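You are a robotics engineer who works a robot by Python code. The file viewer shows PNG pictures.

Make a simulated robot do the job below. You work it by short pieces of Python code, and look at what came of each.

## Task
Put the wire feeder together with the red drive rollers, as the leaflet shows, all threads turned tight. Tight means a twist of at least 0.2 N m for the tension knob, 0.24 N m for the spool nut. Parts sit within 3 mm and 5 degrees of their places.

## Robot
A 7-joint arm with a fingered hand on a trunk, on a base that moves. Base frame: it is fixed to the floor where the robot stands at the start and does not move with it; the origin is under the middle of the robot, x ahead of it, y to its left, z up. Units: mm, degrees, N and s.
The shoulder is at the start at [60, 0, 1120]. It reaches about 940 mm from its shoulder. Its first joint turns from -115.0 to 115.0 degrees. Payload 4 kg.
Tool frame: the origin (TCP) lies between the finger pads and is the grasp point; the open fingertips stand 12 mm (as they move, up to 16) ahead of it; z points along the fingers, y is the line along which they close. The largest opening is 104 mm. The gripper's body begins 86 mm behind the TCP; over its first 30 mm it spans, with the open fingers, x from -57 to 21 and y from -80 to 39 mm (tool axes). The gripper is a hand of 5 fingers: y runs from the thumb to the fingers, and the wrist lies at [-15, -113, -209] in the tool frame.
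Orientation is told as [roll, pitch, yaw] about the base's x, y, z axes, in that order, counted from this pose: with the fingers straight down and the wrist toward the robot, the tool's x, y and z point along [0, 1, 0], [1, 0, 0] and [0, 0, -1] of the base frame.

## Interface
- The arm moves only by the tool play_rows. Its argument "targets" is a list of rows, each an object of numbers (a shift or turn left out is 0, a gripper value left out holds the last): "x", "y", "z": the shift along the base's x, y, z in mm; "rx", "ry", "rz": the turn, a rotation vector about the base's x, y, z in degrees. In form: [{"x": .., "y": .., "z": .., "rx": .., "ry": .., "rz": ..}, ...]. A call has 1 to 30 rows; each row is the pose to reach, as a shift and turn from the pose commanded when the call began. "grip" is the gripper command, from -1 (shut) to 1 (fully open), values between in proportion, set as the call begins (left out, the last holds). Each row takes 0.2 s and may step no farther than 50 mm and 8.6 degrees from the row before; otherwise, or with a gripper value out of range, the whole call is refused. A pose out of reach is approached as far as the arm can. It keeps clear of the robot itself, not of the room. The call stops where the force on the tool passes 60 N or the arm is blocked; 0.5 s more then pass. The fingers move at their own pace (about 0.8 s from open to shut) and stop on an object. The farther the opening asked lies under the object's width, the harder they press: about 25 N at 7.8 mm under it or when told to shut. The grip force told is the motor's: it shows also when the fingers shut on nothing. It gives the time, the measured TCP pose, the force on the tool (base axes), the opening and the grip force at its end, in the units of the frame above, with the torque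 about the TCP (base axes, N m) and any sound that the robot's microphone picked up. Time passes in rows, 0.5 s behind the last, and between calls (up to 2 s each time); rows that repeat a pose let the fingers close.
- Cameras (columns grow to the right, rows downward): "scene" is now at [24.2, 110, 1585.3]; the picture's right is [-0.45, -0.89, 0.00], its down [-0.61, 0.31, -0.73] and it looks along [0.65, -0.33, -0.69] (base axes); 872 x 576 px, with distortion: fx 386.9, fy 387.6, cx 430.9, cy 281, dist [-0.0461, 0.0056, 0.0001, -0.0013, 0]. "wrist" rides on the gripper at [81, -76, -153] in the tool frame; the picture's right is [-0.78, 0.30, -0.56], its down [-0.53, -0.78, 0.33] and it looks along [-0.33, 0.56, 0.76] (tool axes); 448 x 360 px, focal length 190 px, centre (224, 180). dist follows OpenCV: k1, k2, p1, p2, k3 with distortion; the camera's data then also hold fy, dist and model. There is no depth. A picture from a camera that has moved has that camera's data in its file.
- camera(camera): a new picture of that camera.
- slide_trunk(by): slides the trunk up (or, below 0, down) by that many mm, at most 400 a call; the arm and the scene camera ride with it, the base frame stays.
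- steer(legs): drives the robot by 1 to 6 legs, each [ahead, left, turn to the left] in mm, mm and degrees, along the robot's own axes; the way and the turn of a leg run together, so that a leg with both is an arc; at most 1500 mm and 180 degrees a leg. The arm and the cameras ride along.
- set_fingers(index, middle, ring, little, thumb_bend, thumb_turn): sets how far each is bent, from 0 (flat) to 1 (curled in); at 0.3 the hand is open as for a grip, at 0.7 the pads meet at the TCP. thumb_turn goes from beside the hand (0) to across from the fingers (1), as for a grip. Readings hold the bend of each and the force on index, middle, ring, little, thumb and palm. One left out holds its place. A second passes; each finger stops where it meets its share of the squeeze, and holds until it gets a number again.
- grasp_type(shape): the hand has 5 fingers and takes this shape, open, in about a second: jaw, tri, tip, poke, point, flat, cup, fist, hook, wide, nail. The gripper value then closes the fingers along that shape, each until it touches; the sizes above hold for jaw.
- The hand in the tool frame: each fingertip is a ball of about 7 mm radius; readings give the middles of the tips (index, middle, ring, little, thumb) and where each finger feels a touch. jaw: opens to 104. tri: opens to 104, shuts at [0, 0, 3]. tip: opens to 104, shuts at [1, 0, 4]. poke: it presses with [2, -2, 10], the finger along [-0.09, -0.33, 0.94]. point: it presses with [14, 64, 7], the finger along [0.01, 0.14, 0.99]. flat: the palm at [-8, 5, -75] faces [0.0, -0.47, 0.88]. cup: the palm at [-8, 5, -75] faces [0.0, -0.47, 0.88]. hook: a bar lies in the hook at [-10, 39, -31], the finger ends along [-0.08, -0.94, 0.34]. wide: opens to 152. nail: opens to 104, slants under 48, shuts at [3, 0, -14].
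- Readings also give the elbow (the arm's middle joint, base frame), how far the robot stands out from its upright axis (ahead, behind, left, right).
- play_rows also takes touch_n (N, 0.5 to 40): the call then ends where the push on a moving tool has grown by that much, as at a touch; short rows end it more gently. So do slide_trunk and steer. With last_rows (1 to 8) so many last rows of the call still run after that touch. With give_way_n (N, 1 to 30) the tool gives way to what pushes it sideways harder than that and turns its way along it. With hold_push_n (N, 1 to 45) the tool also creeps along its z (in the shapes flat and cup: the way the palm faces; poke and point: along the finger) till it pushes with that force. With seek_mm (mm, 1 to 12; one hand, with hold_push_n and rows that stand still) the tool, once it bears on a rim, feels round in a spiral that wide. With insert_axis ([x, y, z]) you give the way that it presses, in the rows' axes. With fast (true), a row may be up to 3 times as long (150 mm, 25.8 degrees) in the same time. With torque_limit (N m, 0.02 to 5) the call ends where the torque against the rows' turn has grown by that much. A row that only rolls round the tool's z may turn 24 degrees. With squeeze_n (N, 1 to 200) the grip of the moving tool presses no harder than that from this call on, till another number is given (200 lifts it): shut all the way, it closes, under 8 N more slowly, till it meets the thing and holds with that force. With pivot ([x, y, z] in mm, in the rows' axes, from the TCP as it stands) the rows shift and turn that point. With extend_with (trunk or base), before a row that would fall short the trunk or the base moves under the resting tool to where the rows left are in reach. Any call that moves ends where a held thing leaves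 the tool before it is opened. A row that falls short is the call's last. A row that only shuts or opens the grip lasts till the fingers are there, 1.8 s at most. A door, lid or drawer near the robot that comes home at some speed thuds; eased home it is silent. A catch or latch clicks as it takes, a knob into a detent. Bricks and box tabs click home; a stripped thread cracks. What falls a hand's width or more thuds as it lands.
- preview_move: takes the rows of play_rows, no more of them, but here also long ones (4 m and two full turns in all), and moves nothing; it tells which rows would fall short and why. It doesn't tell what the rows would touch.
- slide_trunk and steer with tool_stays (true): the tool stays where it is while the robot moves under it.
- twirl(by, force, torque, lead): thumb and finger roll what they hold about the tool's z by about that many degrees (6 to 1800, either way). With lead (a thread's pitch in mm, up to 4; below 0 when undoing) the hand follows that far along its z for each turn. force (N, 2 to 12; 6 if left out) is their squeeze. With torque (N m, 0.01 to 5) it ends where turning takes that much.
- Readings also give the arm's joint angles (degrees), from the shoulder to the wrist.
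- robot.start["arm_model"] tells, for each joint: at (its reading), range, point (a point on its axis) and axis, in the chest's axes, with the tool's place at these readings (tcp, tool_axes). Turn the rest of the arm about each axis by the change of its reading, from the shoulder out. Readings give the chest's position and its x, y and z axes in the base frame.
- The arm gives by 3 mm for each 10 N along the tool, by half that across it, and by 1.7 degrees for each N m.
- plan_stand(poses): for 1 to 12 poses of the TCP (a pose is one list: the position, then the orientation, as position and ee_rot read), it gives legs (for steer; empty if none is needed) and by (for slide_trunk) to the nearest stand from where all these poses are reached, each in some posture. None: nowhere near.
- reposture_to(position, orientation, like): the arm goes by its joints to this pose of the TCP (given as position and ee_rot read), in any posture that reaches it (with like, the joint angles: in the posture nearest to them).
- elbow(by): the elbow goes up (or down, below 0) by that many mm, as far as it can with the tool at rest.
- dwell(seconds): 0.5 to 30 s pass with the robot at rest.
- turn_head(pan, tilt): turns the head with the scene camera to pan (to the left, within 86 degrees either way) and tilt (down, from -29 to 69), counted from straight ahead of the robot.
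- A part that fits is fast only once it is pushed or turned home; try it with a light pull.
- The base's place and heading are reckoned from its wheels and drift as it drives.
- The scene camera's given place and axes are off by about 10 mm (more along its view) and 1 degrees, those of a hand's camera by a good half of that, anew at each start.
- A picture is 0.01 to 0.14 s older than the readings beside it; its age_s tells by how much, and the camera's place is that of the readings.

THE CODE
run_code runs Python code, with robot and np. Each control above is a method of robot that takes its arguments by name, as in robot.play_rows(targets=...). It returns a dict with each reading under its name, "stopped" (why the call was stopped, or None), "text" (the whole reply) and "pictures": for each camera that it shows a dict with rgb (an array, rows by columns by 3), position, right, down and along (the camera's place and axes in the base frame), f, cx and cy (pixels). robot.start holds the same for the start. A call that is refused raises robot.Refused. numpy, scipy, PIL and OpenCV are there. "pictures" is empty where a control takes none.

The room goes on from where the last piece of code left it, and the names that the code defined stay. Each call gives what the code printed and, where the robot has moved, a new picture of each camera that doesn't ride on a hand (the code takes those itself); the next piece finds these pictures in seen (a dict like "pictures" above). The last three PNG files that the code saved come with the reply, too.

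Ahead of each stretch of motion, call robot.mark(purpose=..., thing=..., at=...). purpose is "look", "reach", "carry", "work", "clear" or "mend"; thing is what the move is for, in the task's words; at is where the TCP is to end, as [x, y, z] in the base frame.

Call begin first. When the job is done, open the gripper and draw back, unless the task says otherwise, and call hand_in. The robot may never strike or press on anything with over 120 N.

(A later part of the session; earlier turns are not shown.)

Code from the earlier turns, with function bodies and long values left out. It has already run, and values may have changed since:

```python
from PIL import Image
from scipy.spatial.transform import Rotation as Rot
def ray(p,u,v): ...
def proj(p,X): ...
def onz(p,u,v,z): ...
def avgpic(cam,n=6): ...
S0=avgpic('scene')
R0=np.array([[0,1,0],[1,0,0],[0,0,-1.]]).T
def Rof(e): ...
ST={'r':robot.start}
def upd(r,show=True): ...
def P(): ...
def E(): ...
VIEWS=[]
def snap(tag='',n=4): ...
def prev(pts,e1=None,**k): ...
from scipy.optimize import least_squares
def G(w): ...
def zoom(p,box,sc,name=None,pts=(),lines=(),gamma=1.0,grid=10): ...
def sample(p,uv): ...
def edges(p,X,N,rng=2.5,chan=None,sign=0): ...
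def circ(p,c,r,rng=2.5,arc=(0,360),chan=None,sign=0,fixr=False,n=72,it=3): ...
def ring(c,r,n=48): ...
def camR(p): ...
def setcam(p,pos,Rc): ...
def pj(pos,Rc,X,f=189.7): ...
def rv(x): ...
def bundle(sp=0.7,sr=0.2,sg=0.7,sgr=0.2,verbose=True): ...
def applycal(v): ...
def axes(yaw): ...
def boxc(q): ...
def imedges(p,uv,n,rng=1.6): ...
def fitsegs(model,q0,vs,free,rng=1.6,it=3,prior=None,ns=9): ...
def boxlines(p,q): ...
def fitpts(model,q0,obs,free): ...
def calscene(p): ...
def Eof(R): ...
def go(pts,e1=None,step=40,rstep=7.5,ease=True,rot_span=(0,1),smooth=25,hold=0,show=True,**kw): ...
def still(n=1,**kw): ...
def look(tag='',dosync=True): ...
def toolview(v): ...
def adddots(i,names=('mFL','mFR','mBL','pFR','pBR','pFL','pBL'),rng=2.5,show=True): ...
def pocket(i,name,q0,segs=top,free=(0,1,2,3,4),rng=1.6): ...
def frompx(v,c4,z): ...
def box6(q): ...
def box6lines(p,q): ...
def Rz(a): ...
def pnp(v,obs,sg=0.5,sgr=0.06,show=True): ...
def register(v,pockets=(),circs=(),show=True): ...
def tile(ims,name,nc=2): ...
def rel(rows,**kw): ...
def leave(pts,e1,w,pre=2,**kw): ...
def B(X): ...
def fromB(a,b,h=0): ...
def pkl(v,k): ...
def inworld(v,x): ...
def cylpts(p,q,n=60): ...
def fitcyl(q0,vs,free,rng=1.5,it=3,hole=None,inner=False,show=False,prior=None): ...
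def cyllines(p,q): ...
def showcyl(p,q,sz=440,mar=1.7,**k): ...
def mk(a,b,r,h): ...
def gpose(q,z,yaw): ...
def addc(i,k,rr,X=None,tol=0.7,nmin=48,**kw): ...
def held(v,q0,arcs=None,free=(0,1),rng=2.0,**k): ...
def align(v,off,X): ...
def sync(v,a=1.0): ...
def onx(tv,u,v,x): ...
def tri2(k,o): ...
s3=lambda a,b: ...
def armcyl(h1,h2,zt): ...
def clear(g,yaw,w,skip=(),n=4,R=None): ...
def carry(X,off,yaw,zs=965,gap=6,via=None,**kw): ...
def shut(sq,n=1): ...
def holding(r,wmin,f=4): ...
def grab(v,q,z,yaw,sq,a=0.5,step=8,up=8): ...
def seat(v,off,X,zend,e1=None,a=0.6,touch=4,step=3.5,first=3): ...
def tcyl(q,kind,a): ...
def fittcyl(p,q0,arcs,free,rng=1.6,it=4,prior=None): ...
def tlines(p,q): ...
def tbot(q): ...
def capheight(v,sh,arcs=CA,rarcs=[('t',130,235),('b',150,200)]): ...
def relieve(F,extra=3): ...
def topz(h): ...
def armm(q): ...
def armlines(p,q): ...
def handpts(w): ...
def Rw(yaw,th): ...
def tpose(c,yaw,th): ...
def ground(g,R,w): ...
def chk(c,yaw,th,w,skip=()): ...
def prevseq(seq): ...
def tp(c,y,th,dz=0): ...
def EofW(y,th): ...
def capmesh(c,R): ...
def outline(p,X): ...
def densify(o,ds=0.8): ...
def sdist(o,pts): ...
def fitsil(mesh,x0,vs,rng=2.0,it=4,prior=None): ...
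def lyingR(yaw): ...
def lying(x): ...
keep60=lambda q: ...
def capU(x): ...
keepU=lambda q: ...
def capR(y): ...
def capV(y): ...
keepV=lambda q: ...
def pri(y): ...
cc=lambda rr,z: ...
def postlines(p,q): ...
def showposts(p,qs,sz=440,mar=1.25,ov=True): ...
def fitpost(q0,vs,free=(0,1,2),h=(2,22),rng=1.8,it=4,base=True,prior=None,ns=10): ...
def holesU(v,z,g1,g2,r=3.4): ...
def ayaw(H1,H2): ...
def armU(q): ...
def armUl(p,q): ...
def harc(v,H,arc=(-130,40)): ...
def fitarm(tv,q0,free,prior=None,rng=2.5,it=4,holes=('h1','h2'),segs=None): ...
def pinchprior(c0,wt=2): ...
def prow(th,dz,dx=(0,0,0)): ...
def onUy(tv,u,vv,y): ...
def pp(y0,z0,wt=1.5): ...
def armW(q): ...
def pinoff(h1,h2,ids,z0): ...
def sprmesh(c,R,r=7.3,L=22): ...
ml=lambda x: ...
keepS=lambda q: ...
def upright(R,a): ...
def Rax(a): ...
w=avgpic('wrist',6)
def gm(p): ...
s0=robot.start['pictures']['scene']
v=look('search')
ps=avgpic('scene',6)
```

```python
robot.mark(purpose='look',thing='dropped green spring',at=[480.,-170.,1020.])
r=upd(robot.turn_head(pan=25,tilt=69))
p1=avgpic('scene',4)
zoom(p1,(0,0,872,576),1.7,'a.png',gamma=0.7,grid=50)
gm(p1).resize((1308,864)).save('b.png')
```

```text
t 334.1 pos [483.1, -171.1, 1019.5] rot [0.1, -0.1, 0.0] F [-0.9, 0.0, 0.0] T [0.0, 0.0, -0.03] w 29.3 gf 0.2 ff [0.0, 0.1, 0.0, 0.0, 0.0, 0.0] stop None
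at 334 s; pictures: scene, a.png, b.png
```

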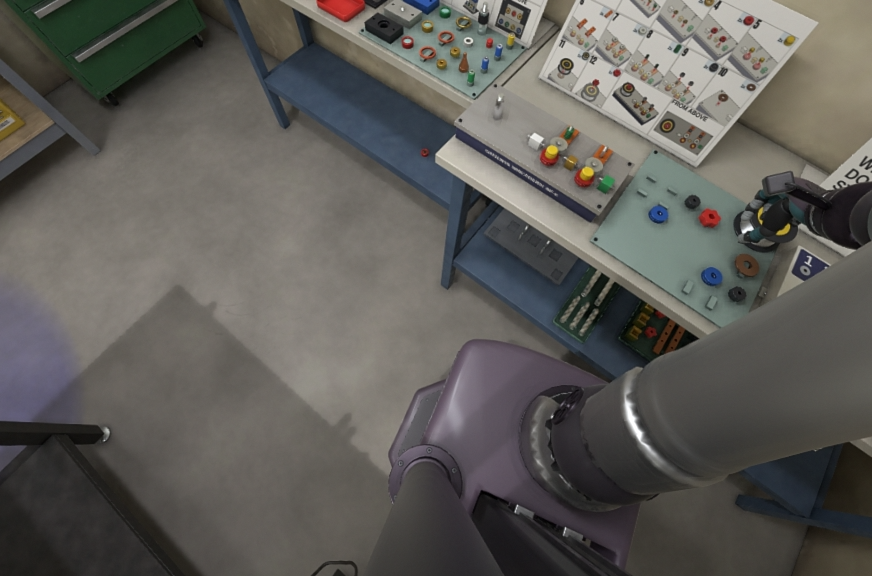

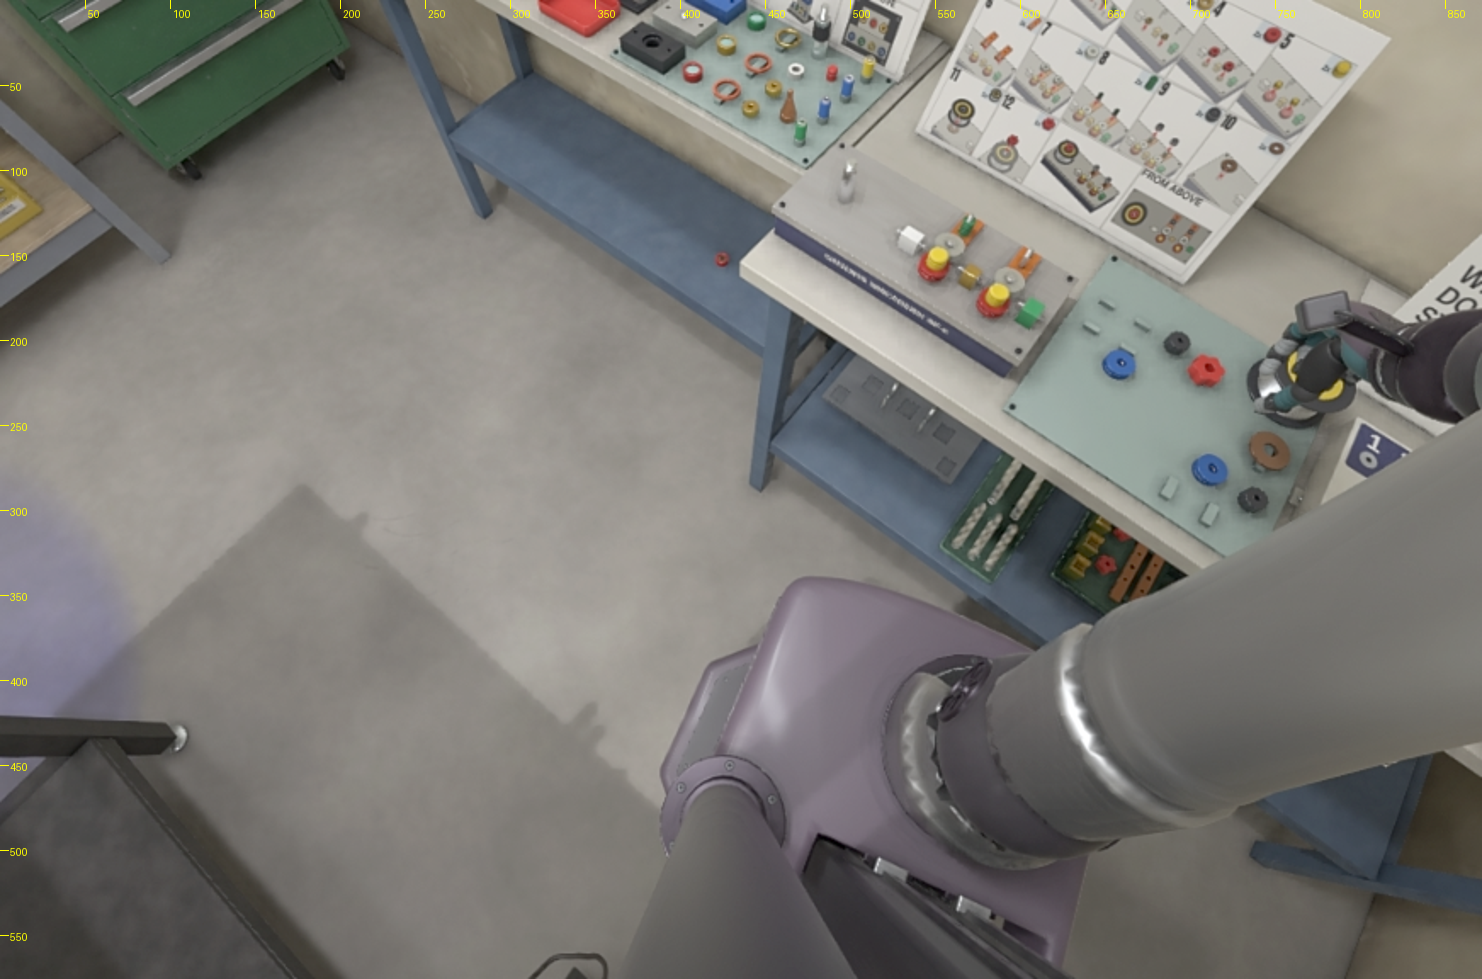

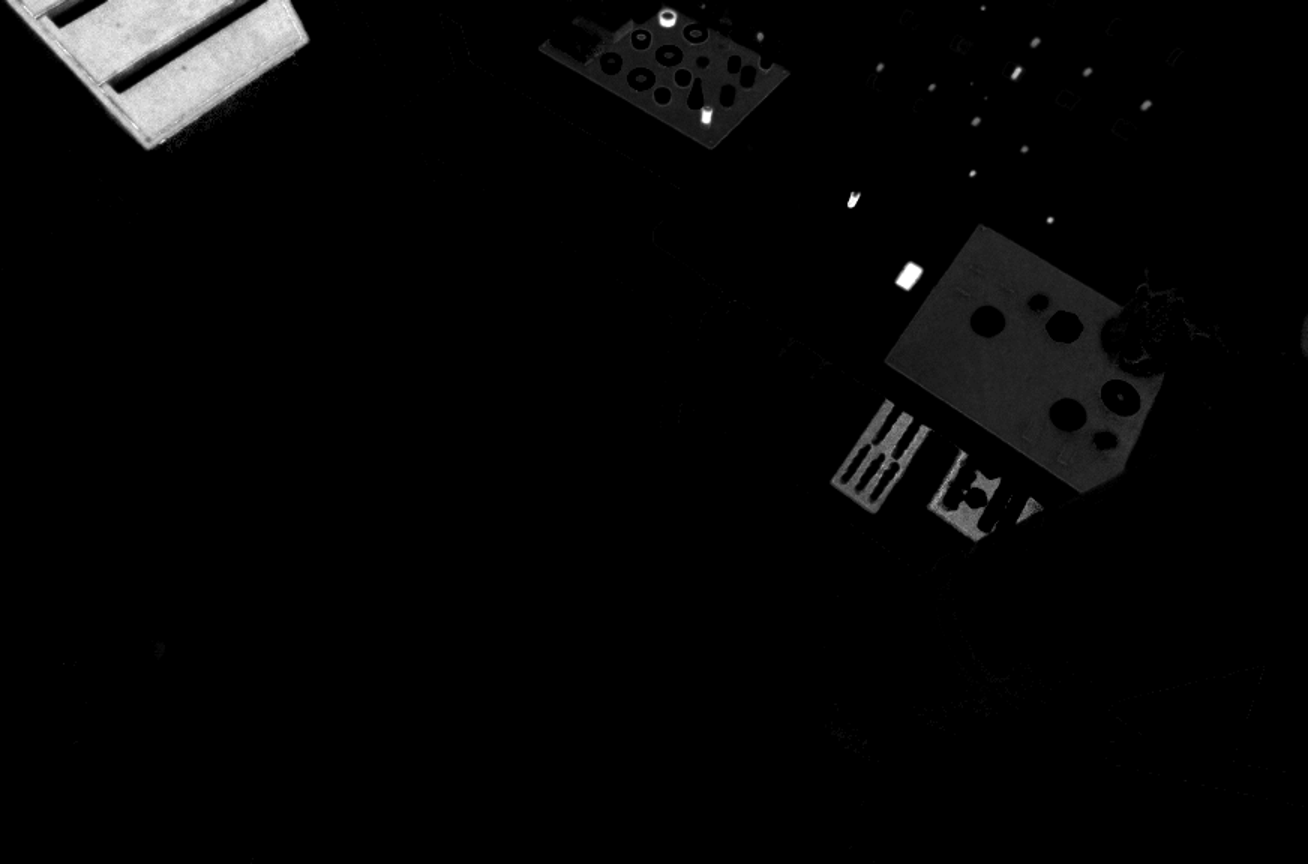

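```python
robot.mark(purpose='look',thing='dropped green spring',at=[370.,-110.,1000.])
r=go([[370,-110,1000]],[0,12,0])
v=look('search 2'); V104=v
tile([zoom(v,(0,0,448,360),2,gamma=0.6,grid=20),gm(v).resize((896,720))],'b.png')
```

```text
t 335.6 pos [371.0, -109.8, 1000.2] rot [0.1, 11.8, -0.1] F [0.0, 0.0, -0.4] T [-0.05, -0.01, 0.01] w 29.3 gf 0.0 ff [0.0, 0.0, 0.0, 0.0, 0.0, 0.0] stop None
   >> joints allow a turn about the tool's z of: [0.0, -200.0]
view 104 search 2 T [ 370.47 -110.22  998.81] E [ 0.05 11.8  -0.11] cmd [ 370. -110. 1000.] [ 0. 12.  0.] read-cam [1.06 0.84 2.78] tips [[0.1, 21.6, 4.3], [0.0, -23.2, 3.1]]
at 336 s; pictures: scene, b.png
```

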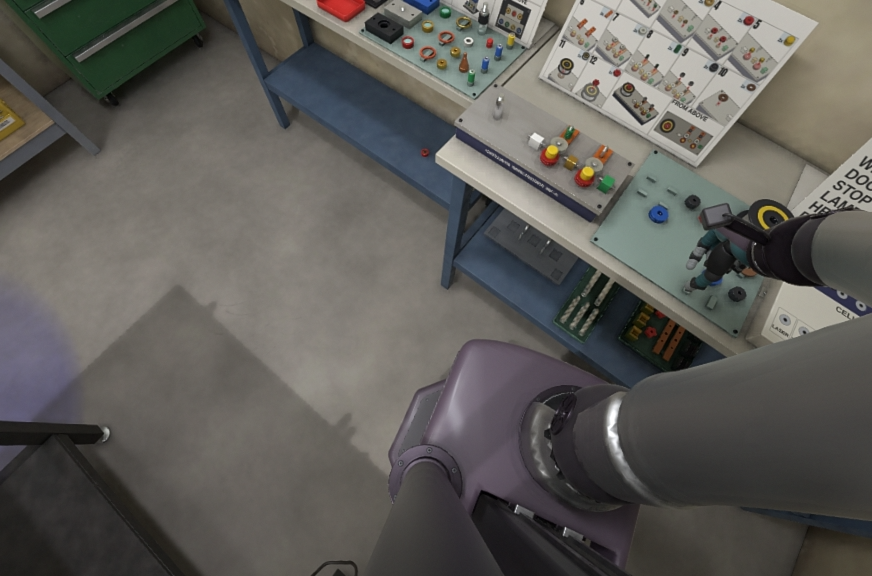

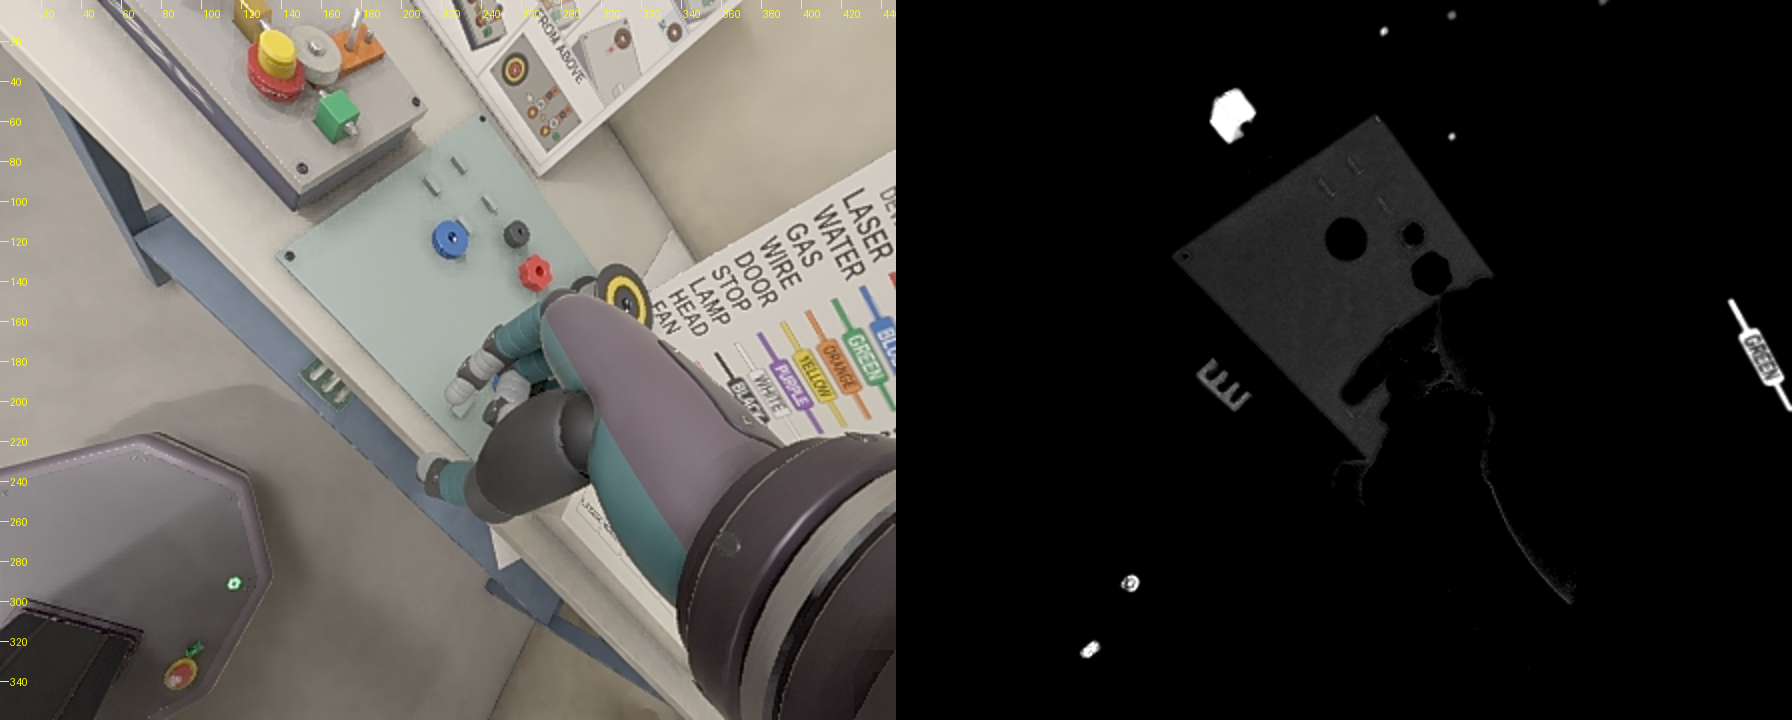

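```python
w=avgpic('wrist',10); v['rgb']=w['rgb']
zoom(v,(60,270,150,360),11,'a.png',gamma=0.7,grid=10)
print(v['position'])
for z in (200,250,300,350): print(z,onz(v,97,324,z),onz(v,90,336,z),onz(v,116,291,z),onz(v,133,288,z),onz(v,123,237,z),onz(v,76,217,z))
```

```text
[ 323.24  -25.86 1174.24]
200 [ -62.68 -194.91  200.  ] [-103.81 -195.11  200.  ] [  59.83 -193.42  200.  ] [  90.13 -250.17  200.  ] [255.56 -99.61 200.  ] [251.63  96.77 200.  ]
250 [ -42.88 -186.24  250.  ] [ -81.89 -186.43  250.  ] [  73.35 -184.82  250.  ] [ 102.1  -238.66  250.  ] [259.04 -95.82 250.  ] [255.31  90.48 250.  ]
300 [ -23.07 -177.56  300.  ] [ -59.98 -177.74  300.  ] [  86.87 -176.22  300.  ] [ 114.06 -227.15  300.  ] [262.51 -92.04 300.  ] [258.98  84.19 300.  ]
350 [  -3.26 -168.88  350.  ] [ -38.06 -169.05  350.  ] [ 100.39 -167.62  350.  ] [ 126.03 -215.64  350.  ] [265.98 -88.25 350.  ] [262.66  77.89 350.  ]
at 336 s; pictures: a.png
```

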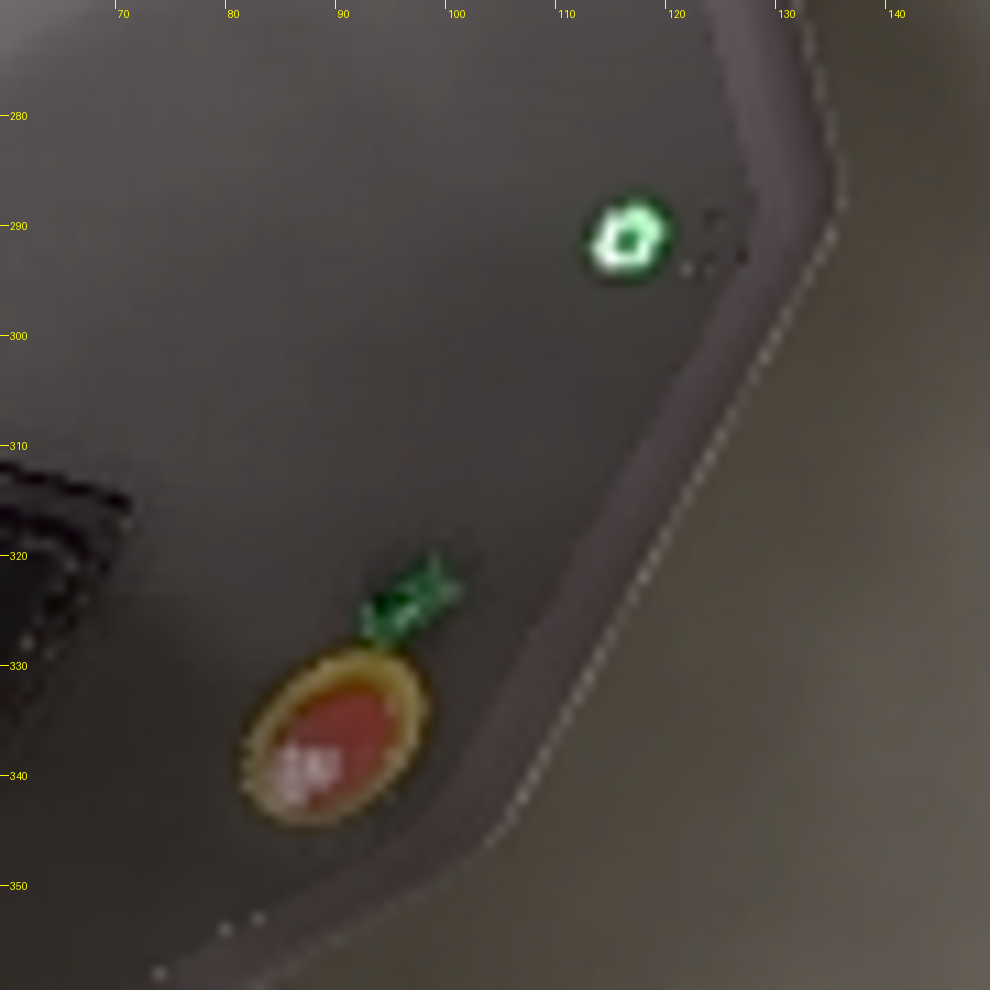

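```python
ims=[]
for i,w in enumerate(VIEWS):
    X=np.array([-25,-178,290.]); D=X-w['position']
    if D@w['along']<=0: continue
    uv=proj(w,X)[0]
    if 3<uv[0]<445 and 3<uv[1]<357: print(i,np.round(uv),end='; '); ims.append((i,uv))
sel=[x for x in ims if x[0] in (0,1,18,23,51,54,74,75,80,82,95,102,103,104)]
tile([zoom(VIEWS[i],(uv[0]-35,uv[1]-35,int(uv[0]-35)+70,int(uv[1]-35)+70),5,gamma=0.6) for i,uv in sel],'a.png',nc=4); print([i for i,_ in sel])
```

```text
0 [  8. 349.]; 18 [214. 324.]; 19 [216. 325.]; 20 [216. 325.]; 23 [204. 337.]; 24 [207. 339.]; 68 [263. 244.]; 69 [265. 243.]; 70 [253. 206.]; 71 [255. 205.]; 72 [235. 199.]; 73 [236. 199.]; 74 [236. 229.]; 75 [238. 228.]; 76 [241. 220.]; 77 [242. 220.]; 78 [242. 220.]; 79 [239. 220.]; 80 [255. 218.]; 81 [254. 217.]; 82 [240. 242.]; 83 [246. 243.]; 84 [254. 207.]; 85 [256. 205.]; 88 [250. 224.]; 89 [254. 224.]; 90 [268. 278.]; 91 [272. 279.]; 92 [272. 278.]; 93 [260. 230.]; 94 [264. 229.]; 95 [246. 287.]; 96 [250. 287.]; 97 [250. 287.]; 102 [156. 291.]; 104 [ 97. 323.]; [0, 18, 23, 74, 75, 80, 82, 95, 102, 104]
at 336 s; pictures: a.png
```

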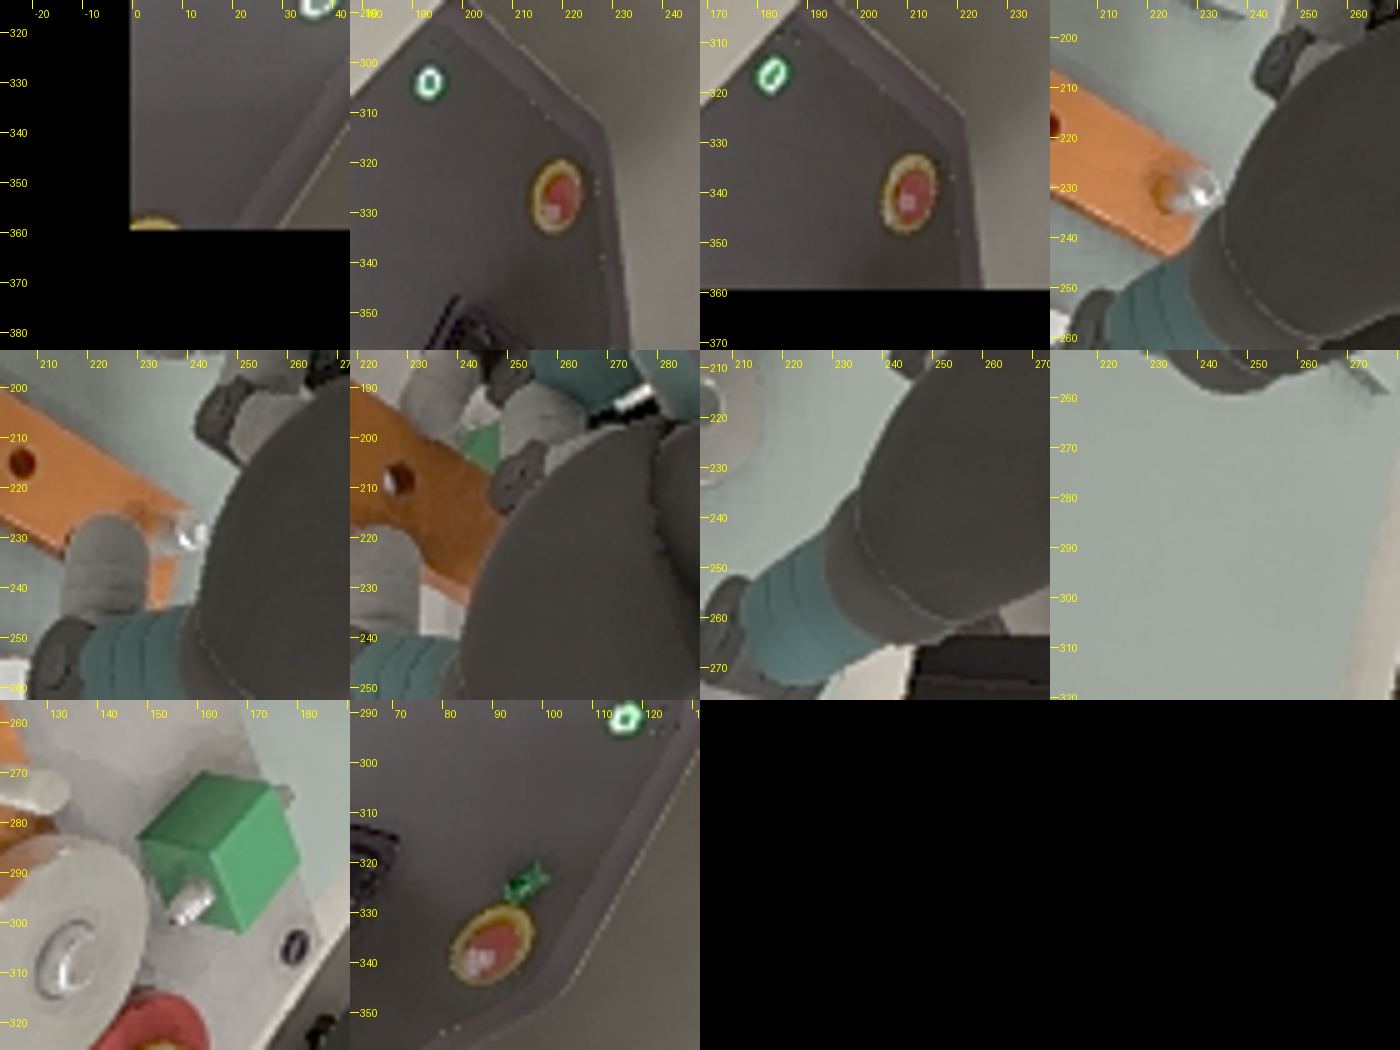

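```python
def tri3(o):
    A=np.zeros((3,3)); b=np.zeros(3)
    for p,u,vv in o:
        d=ray(p,u,vv); d=d[1] if isinstance(d,tuple) else d; d=d/np.linalg.norm(d); M=np.eye(3)-np.outer(d,d); A+=M; b+=M@p['position']
    X=np.linalg.solve(A,b); return X,[np.round(proj(p,X)[0]-[u,vv],1).tolist() for p,u,vv in o]
lamp,e=tri3([(VIEWS[18],194.3,305.3),(VIEWS[23],183.2,316.4),(v,116.5,291.1),(VIEWS[0],35.5,313.5)]); print(lamp,e)
es,e=tri3([(VIEWS[18],219.5,328),(VIEWS[23],210.4,340.3),(v,90.1,336.4)]); print(es,e)
zd=lamp[2]; sp=onz(v,96.8,324.2,zd+7.5); print(sp, onz(v,100,322,zd+7.5),onz(v,93.5,326.5,zd+7.5))
print(onz(v,70,316,zd),onz(v,10,301,zd),onz(v,50,359,zd))
```

```text
[  78.22 -183.75  266.02] [[-0.4, -0.1], [0.2, 1.3], [0.0, -0.1], [1.3, -0.1]]
[ -80.72 -185.86  254.55] [[-0.2, -0.5], [0.3, 0.3], [-0.2, -0.1]]
[ -34.27 -181.9   273.52] [ -25.62 -187.89  273.52] [ -43.13 -175.87  273.52]
[-34.91 -88.17 266.02] [-38.58  90.36 266.02] [-157.37 -108.86  266.02]
at 336 s; pictures: none, as the robot has not moved
```

```python
for yw in (180,-135,-90,-45,0,45,90,135):
    seq=[([300,-330,900],Rz(yw/2)),([-37,-300,500],Rz(yw)),([-37,-183,340],Rz(yw)),([-37,-183,275],Rz(yw))]
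    try: print(yw,prevseq(seq).split('fingertips')[0])
    except Exception as e: print(yw,e)
```

```text
180 would fall short: row 3, 4 (row 3: the arm would meet the robot's body; short by 111.0 mm and 0.0 degrees; the last pose is in reach with the trunk moved by -250.0 mm; with extend_with the robot looks for a place from which the rows are in reach)

-135 would fall short: row 3, 4 (row 3: the arm would meet the robot's body; short by 134.0 mm and 0.0 degrees; the last pose is in reach with the trunk moved by -250.0 mm; with extend_with the robot looks for a place from which the rows are in reach)

-90 would fall short: row 3, 4 (row 3: the arm would meet the robot's body; short by 144.0 mm and 0.0 degrees; no clear posture reaches the last pose from here; it does with the base 71.0 mm ahead and 71.0 to the left and the trunk moved by -300.0; with extend_with the robot looks for a place from which the rows are in reach)

-45 would fall short: row 3, 4 (row 3: the arm would meet the robot's body; short by 136.0 mm and 0.0 degrees; no clear posture reaches the last pose from here; it does with the base 100.0 mm ahead and 0.0 to the left and the trunk moved by -300.0; with extend_with the robot looks for a place from which the rows are in reach)

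0 would fall short: row 2, 3, 4 (row 2: the arm would meet the robot's body; short by 133.0 mm and 0.0 degrees; the last pose is in reach with the trunk moved by -200.0 mm; with extend_with the robot looks for a place from which the rows are in reach)

45 would fall short: row 3, 4 (row 3: joint 1, 7 at its end (1 is at the shoulder); short by 198.0 mm and 1.0 degrees; the last pose is in reach with the trunk moved by -200.0 mm; with extend_with the robot looks for a place from which the rows are in reach)

90 would fall short: row 3, 4 (row 3: the arm would meet the robot's body; short by 110.0 mm and 0.0 degrees; the last pose is in reach with the trunk moved by -150.0 mm; with extend_with the robot looks for a place from which the rows are in reach)

135 would fall short: row 3, 4 (row 3: the arm would meet the robot's body; short by 104.0 mm and 0.0 degrees; the last pose is in reach with the trunk moved by -150.0 mm; with extend_with the robot looks for a place from which the rows are in reach)
at 336 s; pictures: scene
```

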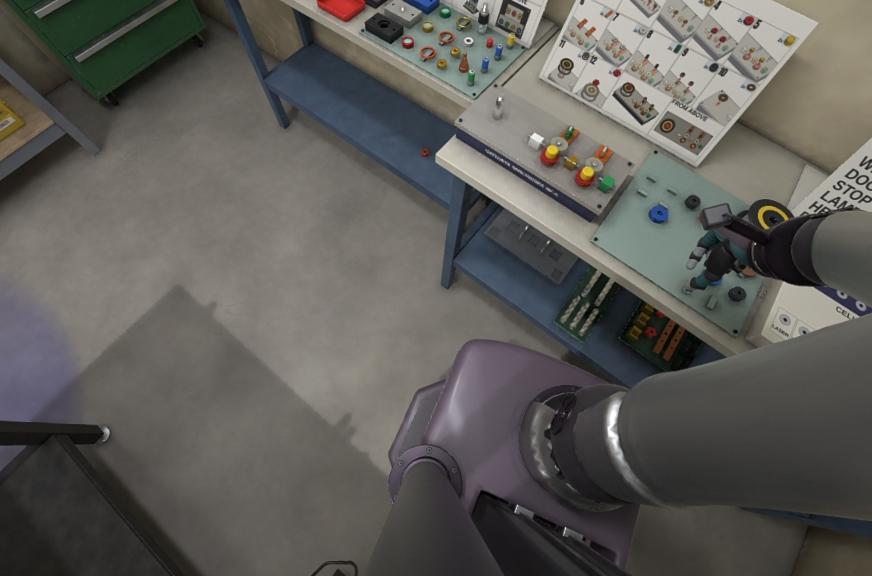

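```python
AM=robot.start['arm_model']
JA=np.array(AM['at']); JR=np.array(AM['range']); JP=np.array(AM['point']); JX=np.array(AM['axis']); JX/=np.linalg.norm(JX,axis=1)[:,None]
def fk(q,ch):
    R=np.eye(3); t=np.zeros(3); Ps=[]
    for i in range(7):
        Ps.append(R@JP[i]+t); Ri=rv(JX[i]*(q[i]-JA[i])); t=R@(JP[i]-Ri@JP[i])+t; R=R@Ri
    return R@np.array(AM['tcp'])+t+ch, R@np.array(AM['tool_axes']).T, np.array(Ps)+ch
r=ST['r']; ch0=np.array(r['chest position']); qn=np.array(r['joint angles'])
t,R,Ps=fk(qn,ch0); print(qn,t,Eof(R),r['position'],r['elbow'],Ps)
# room
s1=robot.start['pictures']['scene']
print('floor/wall',onz(ps,665,409,0),onz(ps,785,574,0))
print('bench edge',onz(ps,175,444,864),onz(ps,400,397,864),onz(ps,775,313,864))
print('shelf edge',[onz(ps,283,505,z) for z in (150,200,250)],'leg',onz(ps,296,535,0),onz(ps,632,443,0))
ims=[zoom(VIEWS[i],(0,0,448,360),1.6,gamma=0.7,grid=40) for i in (18,23,74,82)]
tile(ims,'a.png')
```

```text
[  7.5   3.3 -20.3 130.3  28.9  26.8 -51.2] [ 370.45 -109.63 1000.11] [ 0.06 11.68 -0.  ] [371.0, -109.8, 1000.2] [78.7, -5.1, 1468.3] [[  59.      0.5  1018.8 ]
 [  58.99    0.54 1118.8 ]
 [  64.89   -0.24 1223.71]
 [  78.74   -2.04 1468.27]
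 [ 150.05  -41.32 1391.43]
 [ 301.68 -124.78 1228.  ]
 [ 331.56 -124.73 1164.72]]
floor/wall [  266.85 -1238.6      0.  ] [ -362.54 -1086.56     0.  ]
bench edge [517.08 379.29 864.  ] [413.6  -35.65 864.  ] [ 169.84 -988.63  864.  ]
shelf edge [array([618.38, 336.22, 150.  ]), array([597.52, 328.29, 200.  ]), array([576.66, 320.37, 250.  ])] leg [561.45 342.6    0.  ] [ 231.17 -980.09    0.  ]
at 336 s; pictures: a.png
```

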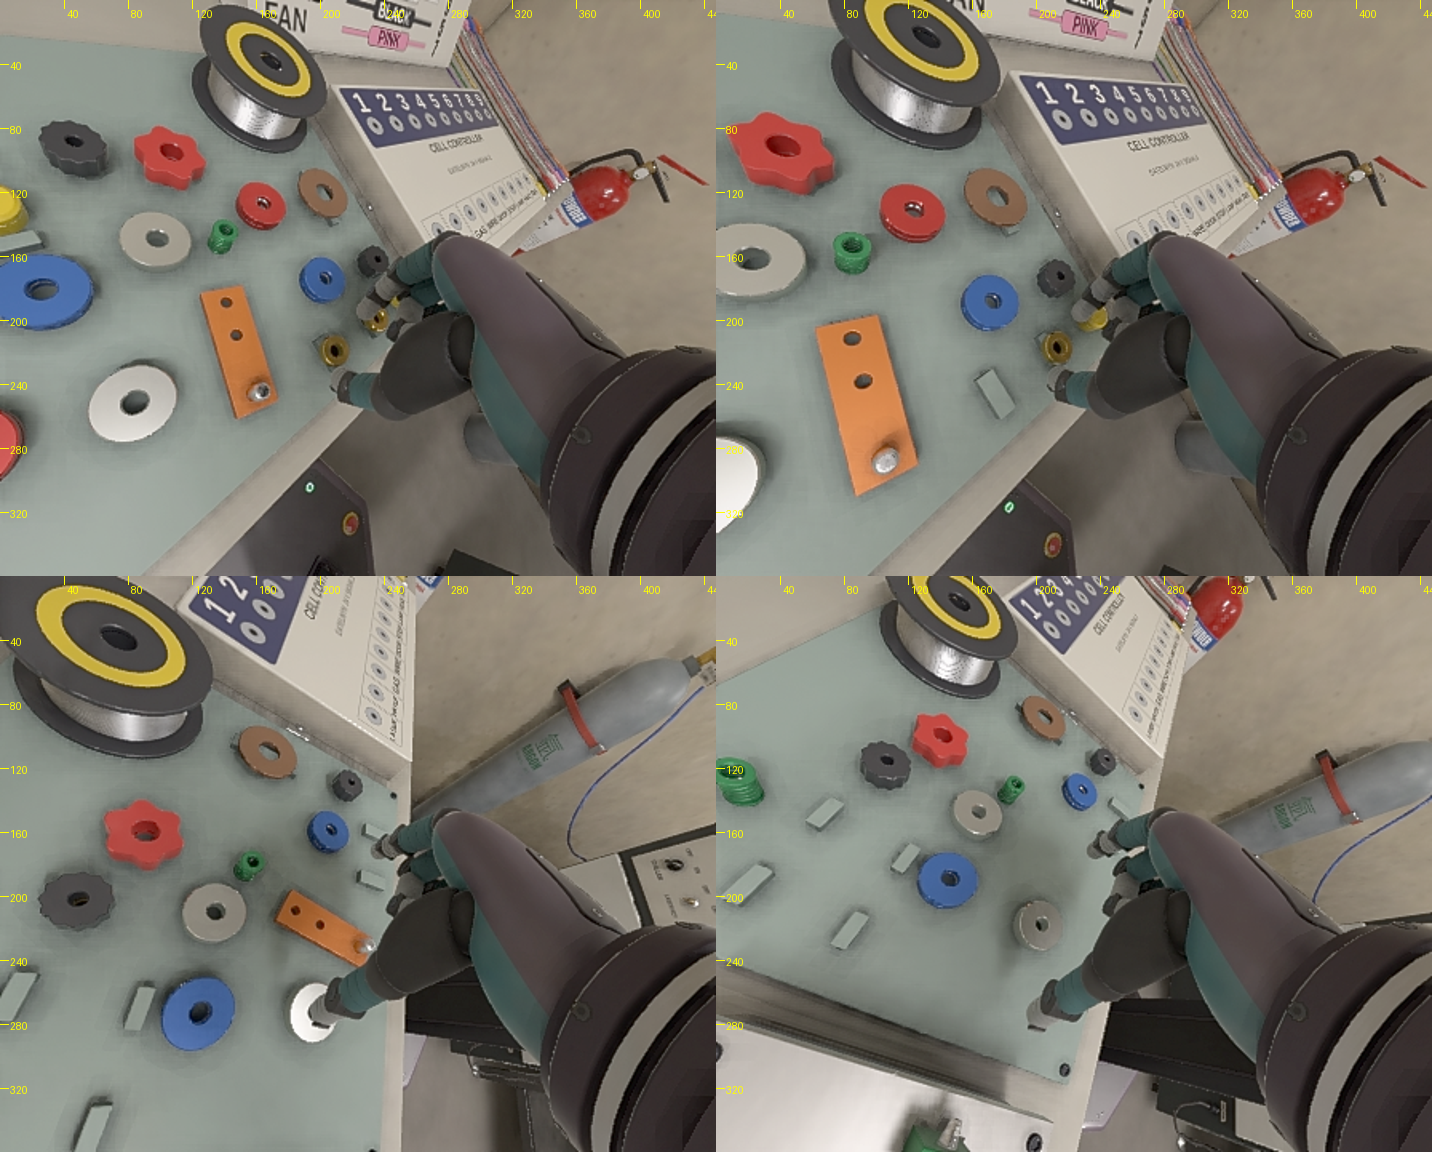

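```python
def ik(X,Rt,q0,ch,wq=0.02):
    def res(q):
        t,R,_=fk(q,ch); return np.r_[t-X,3*Rot.from_matrix(R@Rt.T).as_rotvec(degrees=True),wq*(q-q0)]
    s=least_squares(res,np.clip(q0,JR[:,0]+.5,JR[:,1]-.5),bounds=(JR[:,0],JR[:,1])); return s.x,np.abs(s.fun[:6]).max()
rng_=np.random.default_rng(0)
Xs=np.array([-36,-183,272.])
for dz in (-200,-300):
    ch=ch0+[0,0,dz]; sol=[]
    for k in range(40):
        q0=JR[:,0]+rng_.random(7)*(JR[:,1]-JR[:,0]); q,e=ik(Xs,Rof([0,0,146]),q0,ch,0.002)
        if e<0.5: sol.append(q)
    sol.sort(key=lambda q:q[0])
    for q in sol: print(dz,np.round(q),np.round(fk(q,ch)[2][[3,5]]).tolist())
for yw in (0,45,90,146):
    print(yw,prevseq([([250,-350,1000],Rz(yw/2)),([60,-450,950],Rz(yw*0.8)),([0,-400,700],Rz(yw)),([-36,-260,560],Rz(yw))]).split('fingertips')[0])
```

```text
-200 [-28. 155. -37.  90. -52. -81. -68.] [[189.0, 71.0, 602.0], [66.0, -234.0, 481.0]]
-200 [-28. 155. -37.  90. -52. -81. -68.] [[189.0, 71.0, 602.0], [66.0, -234.0, 481.0]]
-200 [ -2. 144. -42.  90. -67. -66. -77.] [[265.0, 9.0, 636.0], [66.0, -234.0, 481.0]]
-200 [ 18. 132. -39.  90.  98.  49.  97.] [[306.0, -78.0, 683.0], [66.0, -234.0, 481.0]]
-200 [ 20. 131. -39.  90. -84. -47. -83.] [[307.0, -88.0, 689.0], [66.0, -234.0, 481.0]]
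-200 [ 20. 131. -39.  90.  96.  47.  97.] [[308.0, -88.0, 689.0], [66.0, -234.0, 481.0]]
-200 [  42.  119.  -29.   90. -109.  -26.  -79.] [[288.0, -203.0, 750.0], [66.0, -234.0, 481.0]]
-200 [  45.  117.  -28.   90. -115.  -23.  -76.] [[280.0, -218.0, 758.0], [66.0, -234.0, 481.0]]
-200 [  45.  117.  -27.   90. -115.  -23.  -76.] [[280.0, -219.0, 758.0], [66.0, -234.0, 481.0]]
-200 [ 49. 115. -25.  90.  55.  19. 110.] [[267.0, -238.0, 768.0], [67.0, -234.0, 481.0]]
-200 [ 51. 115. -24.  90.  50.  18. 113.] [[260.0, -245.0, 772.0], [67.0, -234.0, 481.0]]
-200 [ 55. 113. -22.  90.  37.  15. 123.] [[245.0, -262.0, 781.0], [67.0, -234.0, 481.0]]
-200 [ 58. 112. -19.  90.  20.  13. 136.] [[229.0, -276.0, 788.0], [67.0, -234.0, 481.0]]
-200 [ 59. 112. -19.  90.  16.  13. 139.] [[226.0, -279.0, 790.0], [67.0, -234.0, 481.0]]
-200 [  59.  112.  -19.   90. -164.  -13.  -40.] [[225.0, -279.0, 790.0], [66.0, -234.0, 481.0]]
-200 [  59.  112.  -19.   90. -164.  -13.  -40.] [[225.0, -279.0, 790.0], [66.0, -234.0, 481.0]]
-200 [  59.  112.  -19.   90. -164.  -13.  -40.] [[225.0, -279.0, 790.0], [66.0, -234.0, 481.0]]
-200 [ 66. 110. -15.  90. -20.  13. 170.] [[192.0, -301.0, 801.0], [67.0, -234.0, 481.0]]
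-200 [ 66. 110. -15.  90. 160. -13. -10.] [[192.0, -301.0, 801.0], [66.0, -234.0, 481.0]]
-200 [ 67. 110. -14.  90. -22.  14. 171.] [[190.0, -302.0, 802.0], [67.0, -234.0, 481.0]]
-200 [ 67. 110. -14.  90. -23.  14. 172.] [[189.0, -303.0, 802.0], [67.0, -234.0, 481.0]]
-200 [ 69. 109. -13.  90. 147. -15.   0.] [[177.0, -309.0, 805.0], [66.0, -234.0, 481.0]]
-200 [ 70. 109. -12.  90. 145. -15.   1.] [[175.0, -310.0, 805.0], [66.0, -234.0, 481.0]]
-200 [  72.  108.  -11.   90.  -43.   16. -172.] [[162.0, -315.0, 808.0], [67.0, -234.0, 481.0]]
-200 [  72.  108.  -11.   90.  -43.   16. -172.] [[162.0, -315.0, 808.0], [67.0, -234.0, 481.0]]
-200 [  72.  108.  -11.   90.  -43.   16. -172.] [[162.0, -315.0, 808.0], [67.0, -234.0, 481.0]]
-200 [  73.  108.  -10.   90.  -48.   17. -168.] [[154.0, -318.0, 810.0], [67.0, -234.0, 481.0]]
-200 [  80.  107.   -5.   90.  -64.   23. -158.] [[117.0, -329.0, 814.0], [67.0, -234.0, 481.0]]
-200 [  81.  107.   -5.   90.  -66.   24. -157.] [[111.0, -330.0, 815.0], [67.0, -234.0, 481.0]]
-200 [ 101.  108.    8.   90.  -91.   42. -150.] [[-4.0, -327.0, 811.0], [67.0, -234.0, 481.0]]
-200 [101. 108.   9.  90.  88. -42.  30.] [[-6.0, -326.0, 811.0], [66.0, -234.0, 481.0]]
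-200 [104. 108.  10.  90.  86. -45.  29.] [[-21.0, -322.0, 809.0], [66.0, -234.0, 481.0]]
-200 [105. 109.  11.  90.  85. -46.  29.] [[-26.0, -320.0, 808.0], [66.0, -234.0, 481.0]]
-200 [106. 109.  12.  90.  84. -47.  29.] [[-34.0, -318.0, 806.0], [66.0, -234.0, 481.0]]
-200 [ 112.  110.   16.   90. -101.   53. -152.] [[-64.0, -304.0, 798.0], [67.0, -234.0, 481.0]]
-300 [-42. 155. -32. 108. -49. -97. -74.] [[169.0, 100.0, 502.0], [66.0, -234.0, 481.0]]
-300 [-42. 155. -32. 108. -49. -97. -74.] [[169.0, 100.0, 502.0], [66.0, -234.0, 481.0]]
-300 [-42. 155. -32. 108. -49. -97. -74.] [[169.0, 100.0, 502.0], [66.0, -234.0, 481.0]]
-300 [-42. 155. -32. 108. -49. -97. -74.] [[169.0, 100.0, 502.0], [66.0, -234.0, 481.0]]
-300 [-42. 155. -32. 108. -49. -97. -74.] [[169.0, 100.0, 502.0], [66.0, -234.0, 481.0]]
-300 [-42. 155. -32. 108. -49. -97. -74.] [[169.0, 100.0, 502.0], [66.0, -234.0, 481.0]]
-300 [-35. 153. -36. 108. 128.  94. 103.] [[190.0, 92.0, 507.0], [67.0, -234.0, 481.0]]
-300 [-33. 152. -37. 108. -53. -94. -78.] [[196.0, 90.0, 509.0], [66.0, -234.0, 481.0]]
-300 [-31. 151. -38. 108. 126.  93. 102.] [[203.0, 87.0, 512.0], [67.0, -234.0, 481.0]]
-300 [  8. 129. -44. 108. 105.  63.  87.] [[329.0, -36.0, 600.0], [66.0, -234.0, 481.0]]
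-300 [ 16. 123. -42. 108. 100.  54.  85.] [[343.0, -79.0, 630.0], [66.0, -234.0, 481.0]]
-300 [ 18. 121. -42. 108. -82. -52. -95.] [[345.0, -91.0, 638.0], [66.0, -234.0, 481.0]]
-300 [ 22. 118. -40. 108. -85. -47. -96.] [[346.0, -116.0, 656.0], [66.0, -234.0, 481.0]]
-300 [ 37. 108. -33. 108.  82.  30.  84.] [[326.0, -199.0, 713.0], [66.0, -234.0, 481.0]]
-300 [ 44. 103. -29. 108.  73.  22.  89.] [[304.0, -237.0, 739.0], [66.0, -234.0, 481.0]]
-300 [ 46. 102. -29. 108.  70.  20.  90.] [[298.0, -244.0, 743.0], [66.0, -234.0, 481.0]]
-300 [ 49. 101. -27. 108.  63.  17.  94.] [[286.0, -258.0, 753.0], [66.0, -234.0, 481.0]]
-300 [ 49. 101. -26. 108.  63.  17.  95.] [[284.0, -260.0, 754.0], [66.0, -234.0, 481.0]]
-300 [ 50. 100. -26. 108.  61.  16.  96.] [[281.0, -263.0, 756.0], [66.0, -234.0, 481.0]]
-300 [  52.   99.  -25.  108. -125.  -14.  -79.] [[273.0, -271.0, 762.0], [66.0, -234.0, 481.0]]
-300 [ 55.  98. -22. 108.  41.  11. 112.] [[256.0, -285.0, 771.0], [67.0, -234.0, 481.0]]
-300 [ 57.  97. -21. 108.  30.  10. 121.] [[247.0, -292.0, 776.0], [67.0, -234.0, 481.0]]
-300 [ 58.  97. -21. 108.  28.  10. 124.] [[245.0, -293.0, 777.0], [67.0, -234.0, 481.0]]
-300 [  58.   97.  -21.  108. -156.  -10.  -53.] [[241.0, -296.0, 778.0], [66.0, -234.0, 481.0]]
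-300 [  60.   96.  -20.  108. -164.   -9.  -46.] [[235.0, -299.0, 781.0], [66.0, -234.0, 481.0]]
-300 [  60.   96.  -20.  108. -164.   -9.  -46.] [[235.0, -299.0, 781.0], [66.0, -234.0, 481.0]]
-300 [ 60.  96. -19. 108.  10.   9. 140.] [[231.0, -302.0, 783.0], [67.0, -234.0, 481.0]]
-300 [ 63.  95. -18. 108.  -9.   9. 157.] [[218.0, -310.0, 788.0], [67.0, -234.0, 481.0]]
-300 [ 64.  95. -17. 108. 164.  -9. -17.] [[212.0, -313.0, 790.0], [66.0, -234.0, 481.0]]
-300 [ 65.  95. -16. 108. 160.  -9. -13.] [[209.0, -314.0, 791.0], [66.0, -234.0, 481.0]]
-300 [ 65.  95. -16. 108. -21.  10. 168.] [[208.0, -315.0, 791.0], [67.0, -234.0, 481.0]]
-300 [  69.   93.  -13.  108.  -44.   12. -172.] [[184.0, -326.0, 798.0], [67.0, -234.0, 481.0]]
-300 [  69.   93.  -13.  108.  -44.   12. -172.] [[184.0, -326.0, 798.0], [67.0, -234.0, 481.0]]
-300 [ 76.  92.  -9. 108. 115. -18.  24.] [[145.0, -339.0, 806.0], [66.0, -234.0, 481.0]]
-300 [ 81.  92.  -5. 108. 107. -22.  29.] [[117.0, -345.0, 810.0], [66.0, -234.0, 481.0]]
-300 [  81.   92.   -5.  108.  -73.   22. -151.] [[116.0, -345.0, 810.0], [67.0, -234.0, 481.0]]
-300 [112.  95.  17. 108.  81. -54.  32.] [[-72.0, -323.0, 790.0], [66.0, -234.0, 481.0]]
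0 would fall short: row 4 (row 4: joint 1, 7 at its end (1 is at the shoulder); short by 101.0 mm and 0.0 degrees; another posture of the arm reaches the last pose; with extend_with the robot looks for a place from which the rows are in reach)

45 would fall short: row 4 (row 4: joint 1, 7 at its end (1 is at the shoulder); short by 42.0 mm and 1.0 degrees; another posture of the arm reaches the last pose; with extend_with the robot looks for a place from which the rows are in reach)

90 every row is in reach

146 would fall short: row 3, 4 (row 3: joint 1, 7 at its end (1 is at the shoulder); short by 258.0 mm and 29.0 degrees; another posture of the arm reaches the last pose; with extend_with the robot looks for a place from which the rows are in reach)
at 336 s; pictures: scene
```

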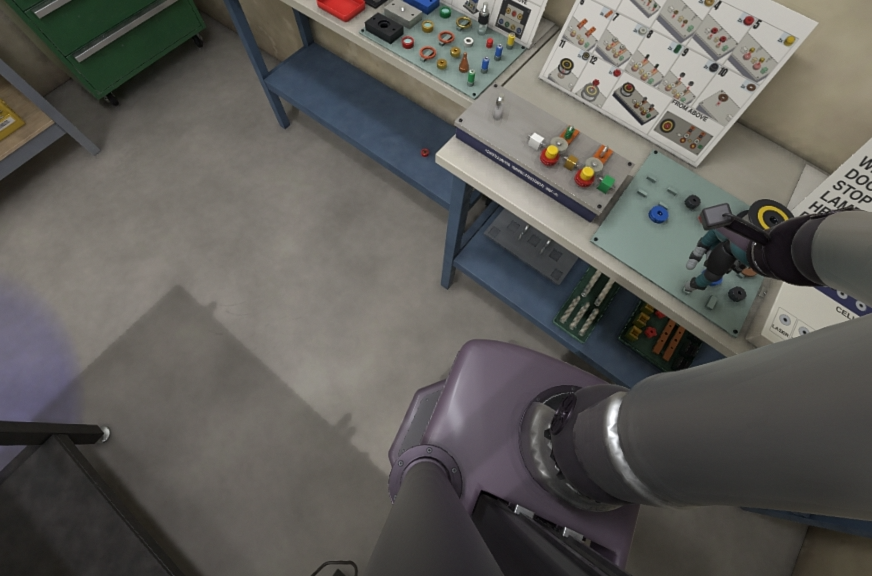

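```python
def bench_clear(q,ch):
    t,R,Ps=fk(q,ch); RU=R@R0.T; pts=[(t+RU@p,rr) for _,p,rr in handpts(32)]
    for a,b,rr in ((1,3,62),(3,5,55),(5,6,50)):
        pts+=[(Ps[a]*(1-s)+Ps[b]*s,rr) for s in np.linspace(0,1,8)]
    d=[]
    for X,rr in pts:
        b=B(X); dh=max(0,-113-b[0]); dv=max(0,X[2]-915,830-X[2]); d.append(np.hypot(dh,dv)-rr)
    return min(d)
print(B([413.6,-35.65,864]),B([169.8,-988.6,864]),B([517,379,864]))
X1=np.array([-20,-400,900.]); q1,e=ik(X1,Rof([0,0,146]),np.array([88,40,0,125,100,-33,25.]),ch0); print(q1,e)
for s in np.linspace(0,1,11):
    q=qn*(1-s)+q1*s; t,R,Ps=fk(q,ch0); u=(X1-P())/np.linalg.norm(X1-P()); dd=t-P()
    print(round(s,1),np.round(t),np.round(Eof(R)),round(bench_clear(q,ch0)),round(np.linalg.norm(dd-(dd@u)*u)))
q=q1
for X in ([-25,-360,800],[-30,-300,680],[-36,-230,560],[-36,-183,500]):
    q,e=ik(np.array(X,float),Rof([0,0,146]),q,ch0); print(X,np.round(q),e,np.round(fk(q,ch0)[2][3]),round(bench_clear(q,ch0)),round(bench_clear(q,ch0-[0,0,220])))
```

```text
[-112.45 -186.57  -45.69] [ -114.18 -1170.21   -45.69] [-114.3   240.77  -45.69]
[100.85  42.97  18.25  99.52 137.69 -72.55 -25.11] 0.015071415963608371
0.0 [ 370. -110. 1000.] [ 0. 12. -0.] 70 0
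0.1 [ 409. -170. 1007.] [  1.   3. -19.] 80 71
0.2 [ 424. -245. 1014.] [  5.  -3. -39.] 87 142
0.3 [ 413. -326. 1018.] [  9.  -8. -60.] 89 202
0.4 [ 373. -402. 1016.] [ 14. -10. -82.] 86 241
0.5 [ 310. -463. 1007.] [  17.  -10. -104.] 77 254
0.6 [ 231. -500.  990.] [  19.   -7. -127.] 79 238
0.7 [ 147. -509.  968.] [  19.   -4. -149.] 125 195
0.8 [  71. -491.  942.] [  15.   -1. -172.] 186 133
0.9 [  14. -451.  918.] [  9.   1. 167.] 214 63
1.0 [ -20. -400.  900.] [  0.   0. 146.] 237 0
[-25, -360, 800] [ 99.  54.  14. 105. 131. -60. -15.] 0.00393610045776145 [  15. -278. 1327.] 196 181
[-30, -300, 680] [ 94.  70.   7. 106. 121. -44.   1.] 0.006933148452609467 [  34. -328. 1236.] 197 216
[-36, -230, 560] [ 88.  91.  -1. 100. 112. -31.  17.] 0.00992510463947846 [  73. -349. 1112.] 211 190
[-36, -183, 500] [ 83. 103.  -4.  95. 108. -25.  27.] 0.006758366541194771 [ 102. -338. 1041.] 191 165
at 336 s; pictures: none, as the robot has not moved
```

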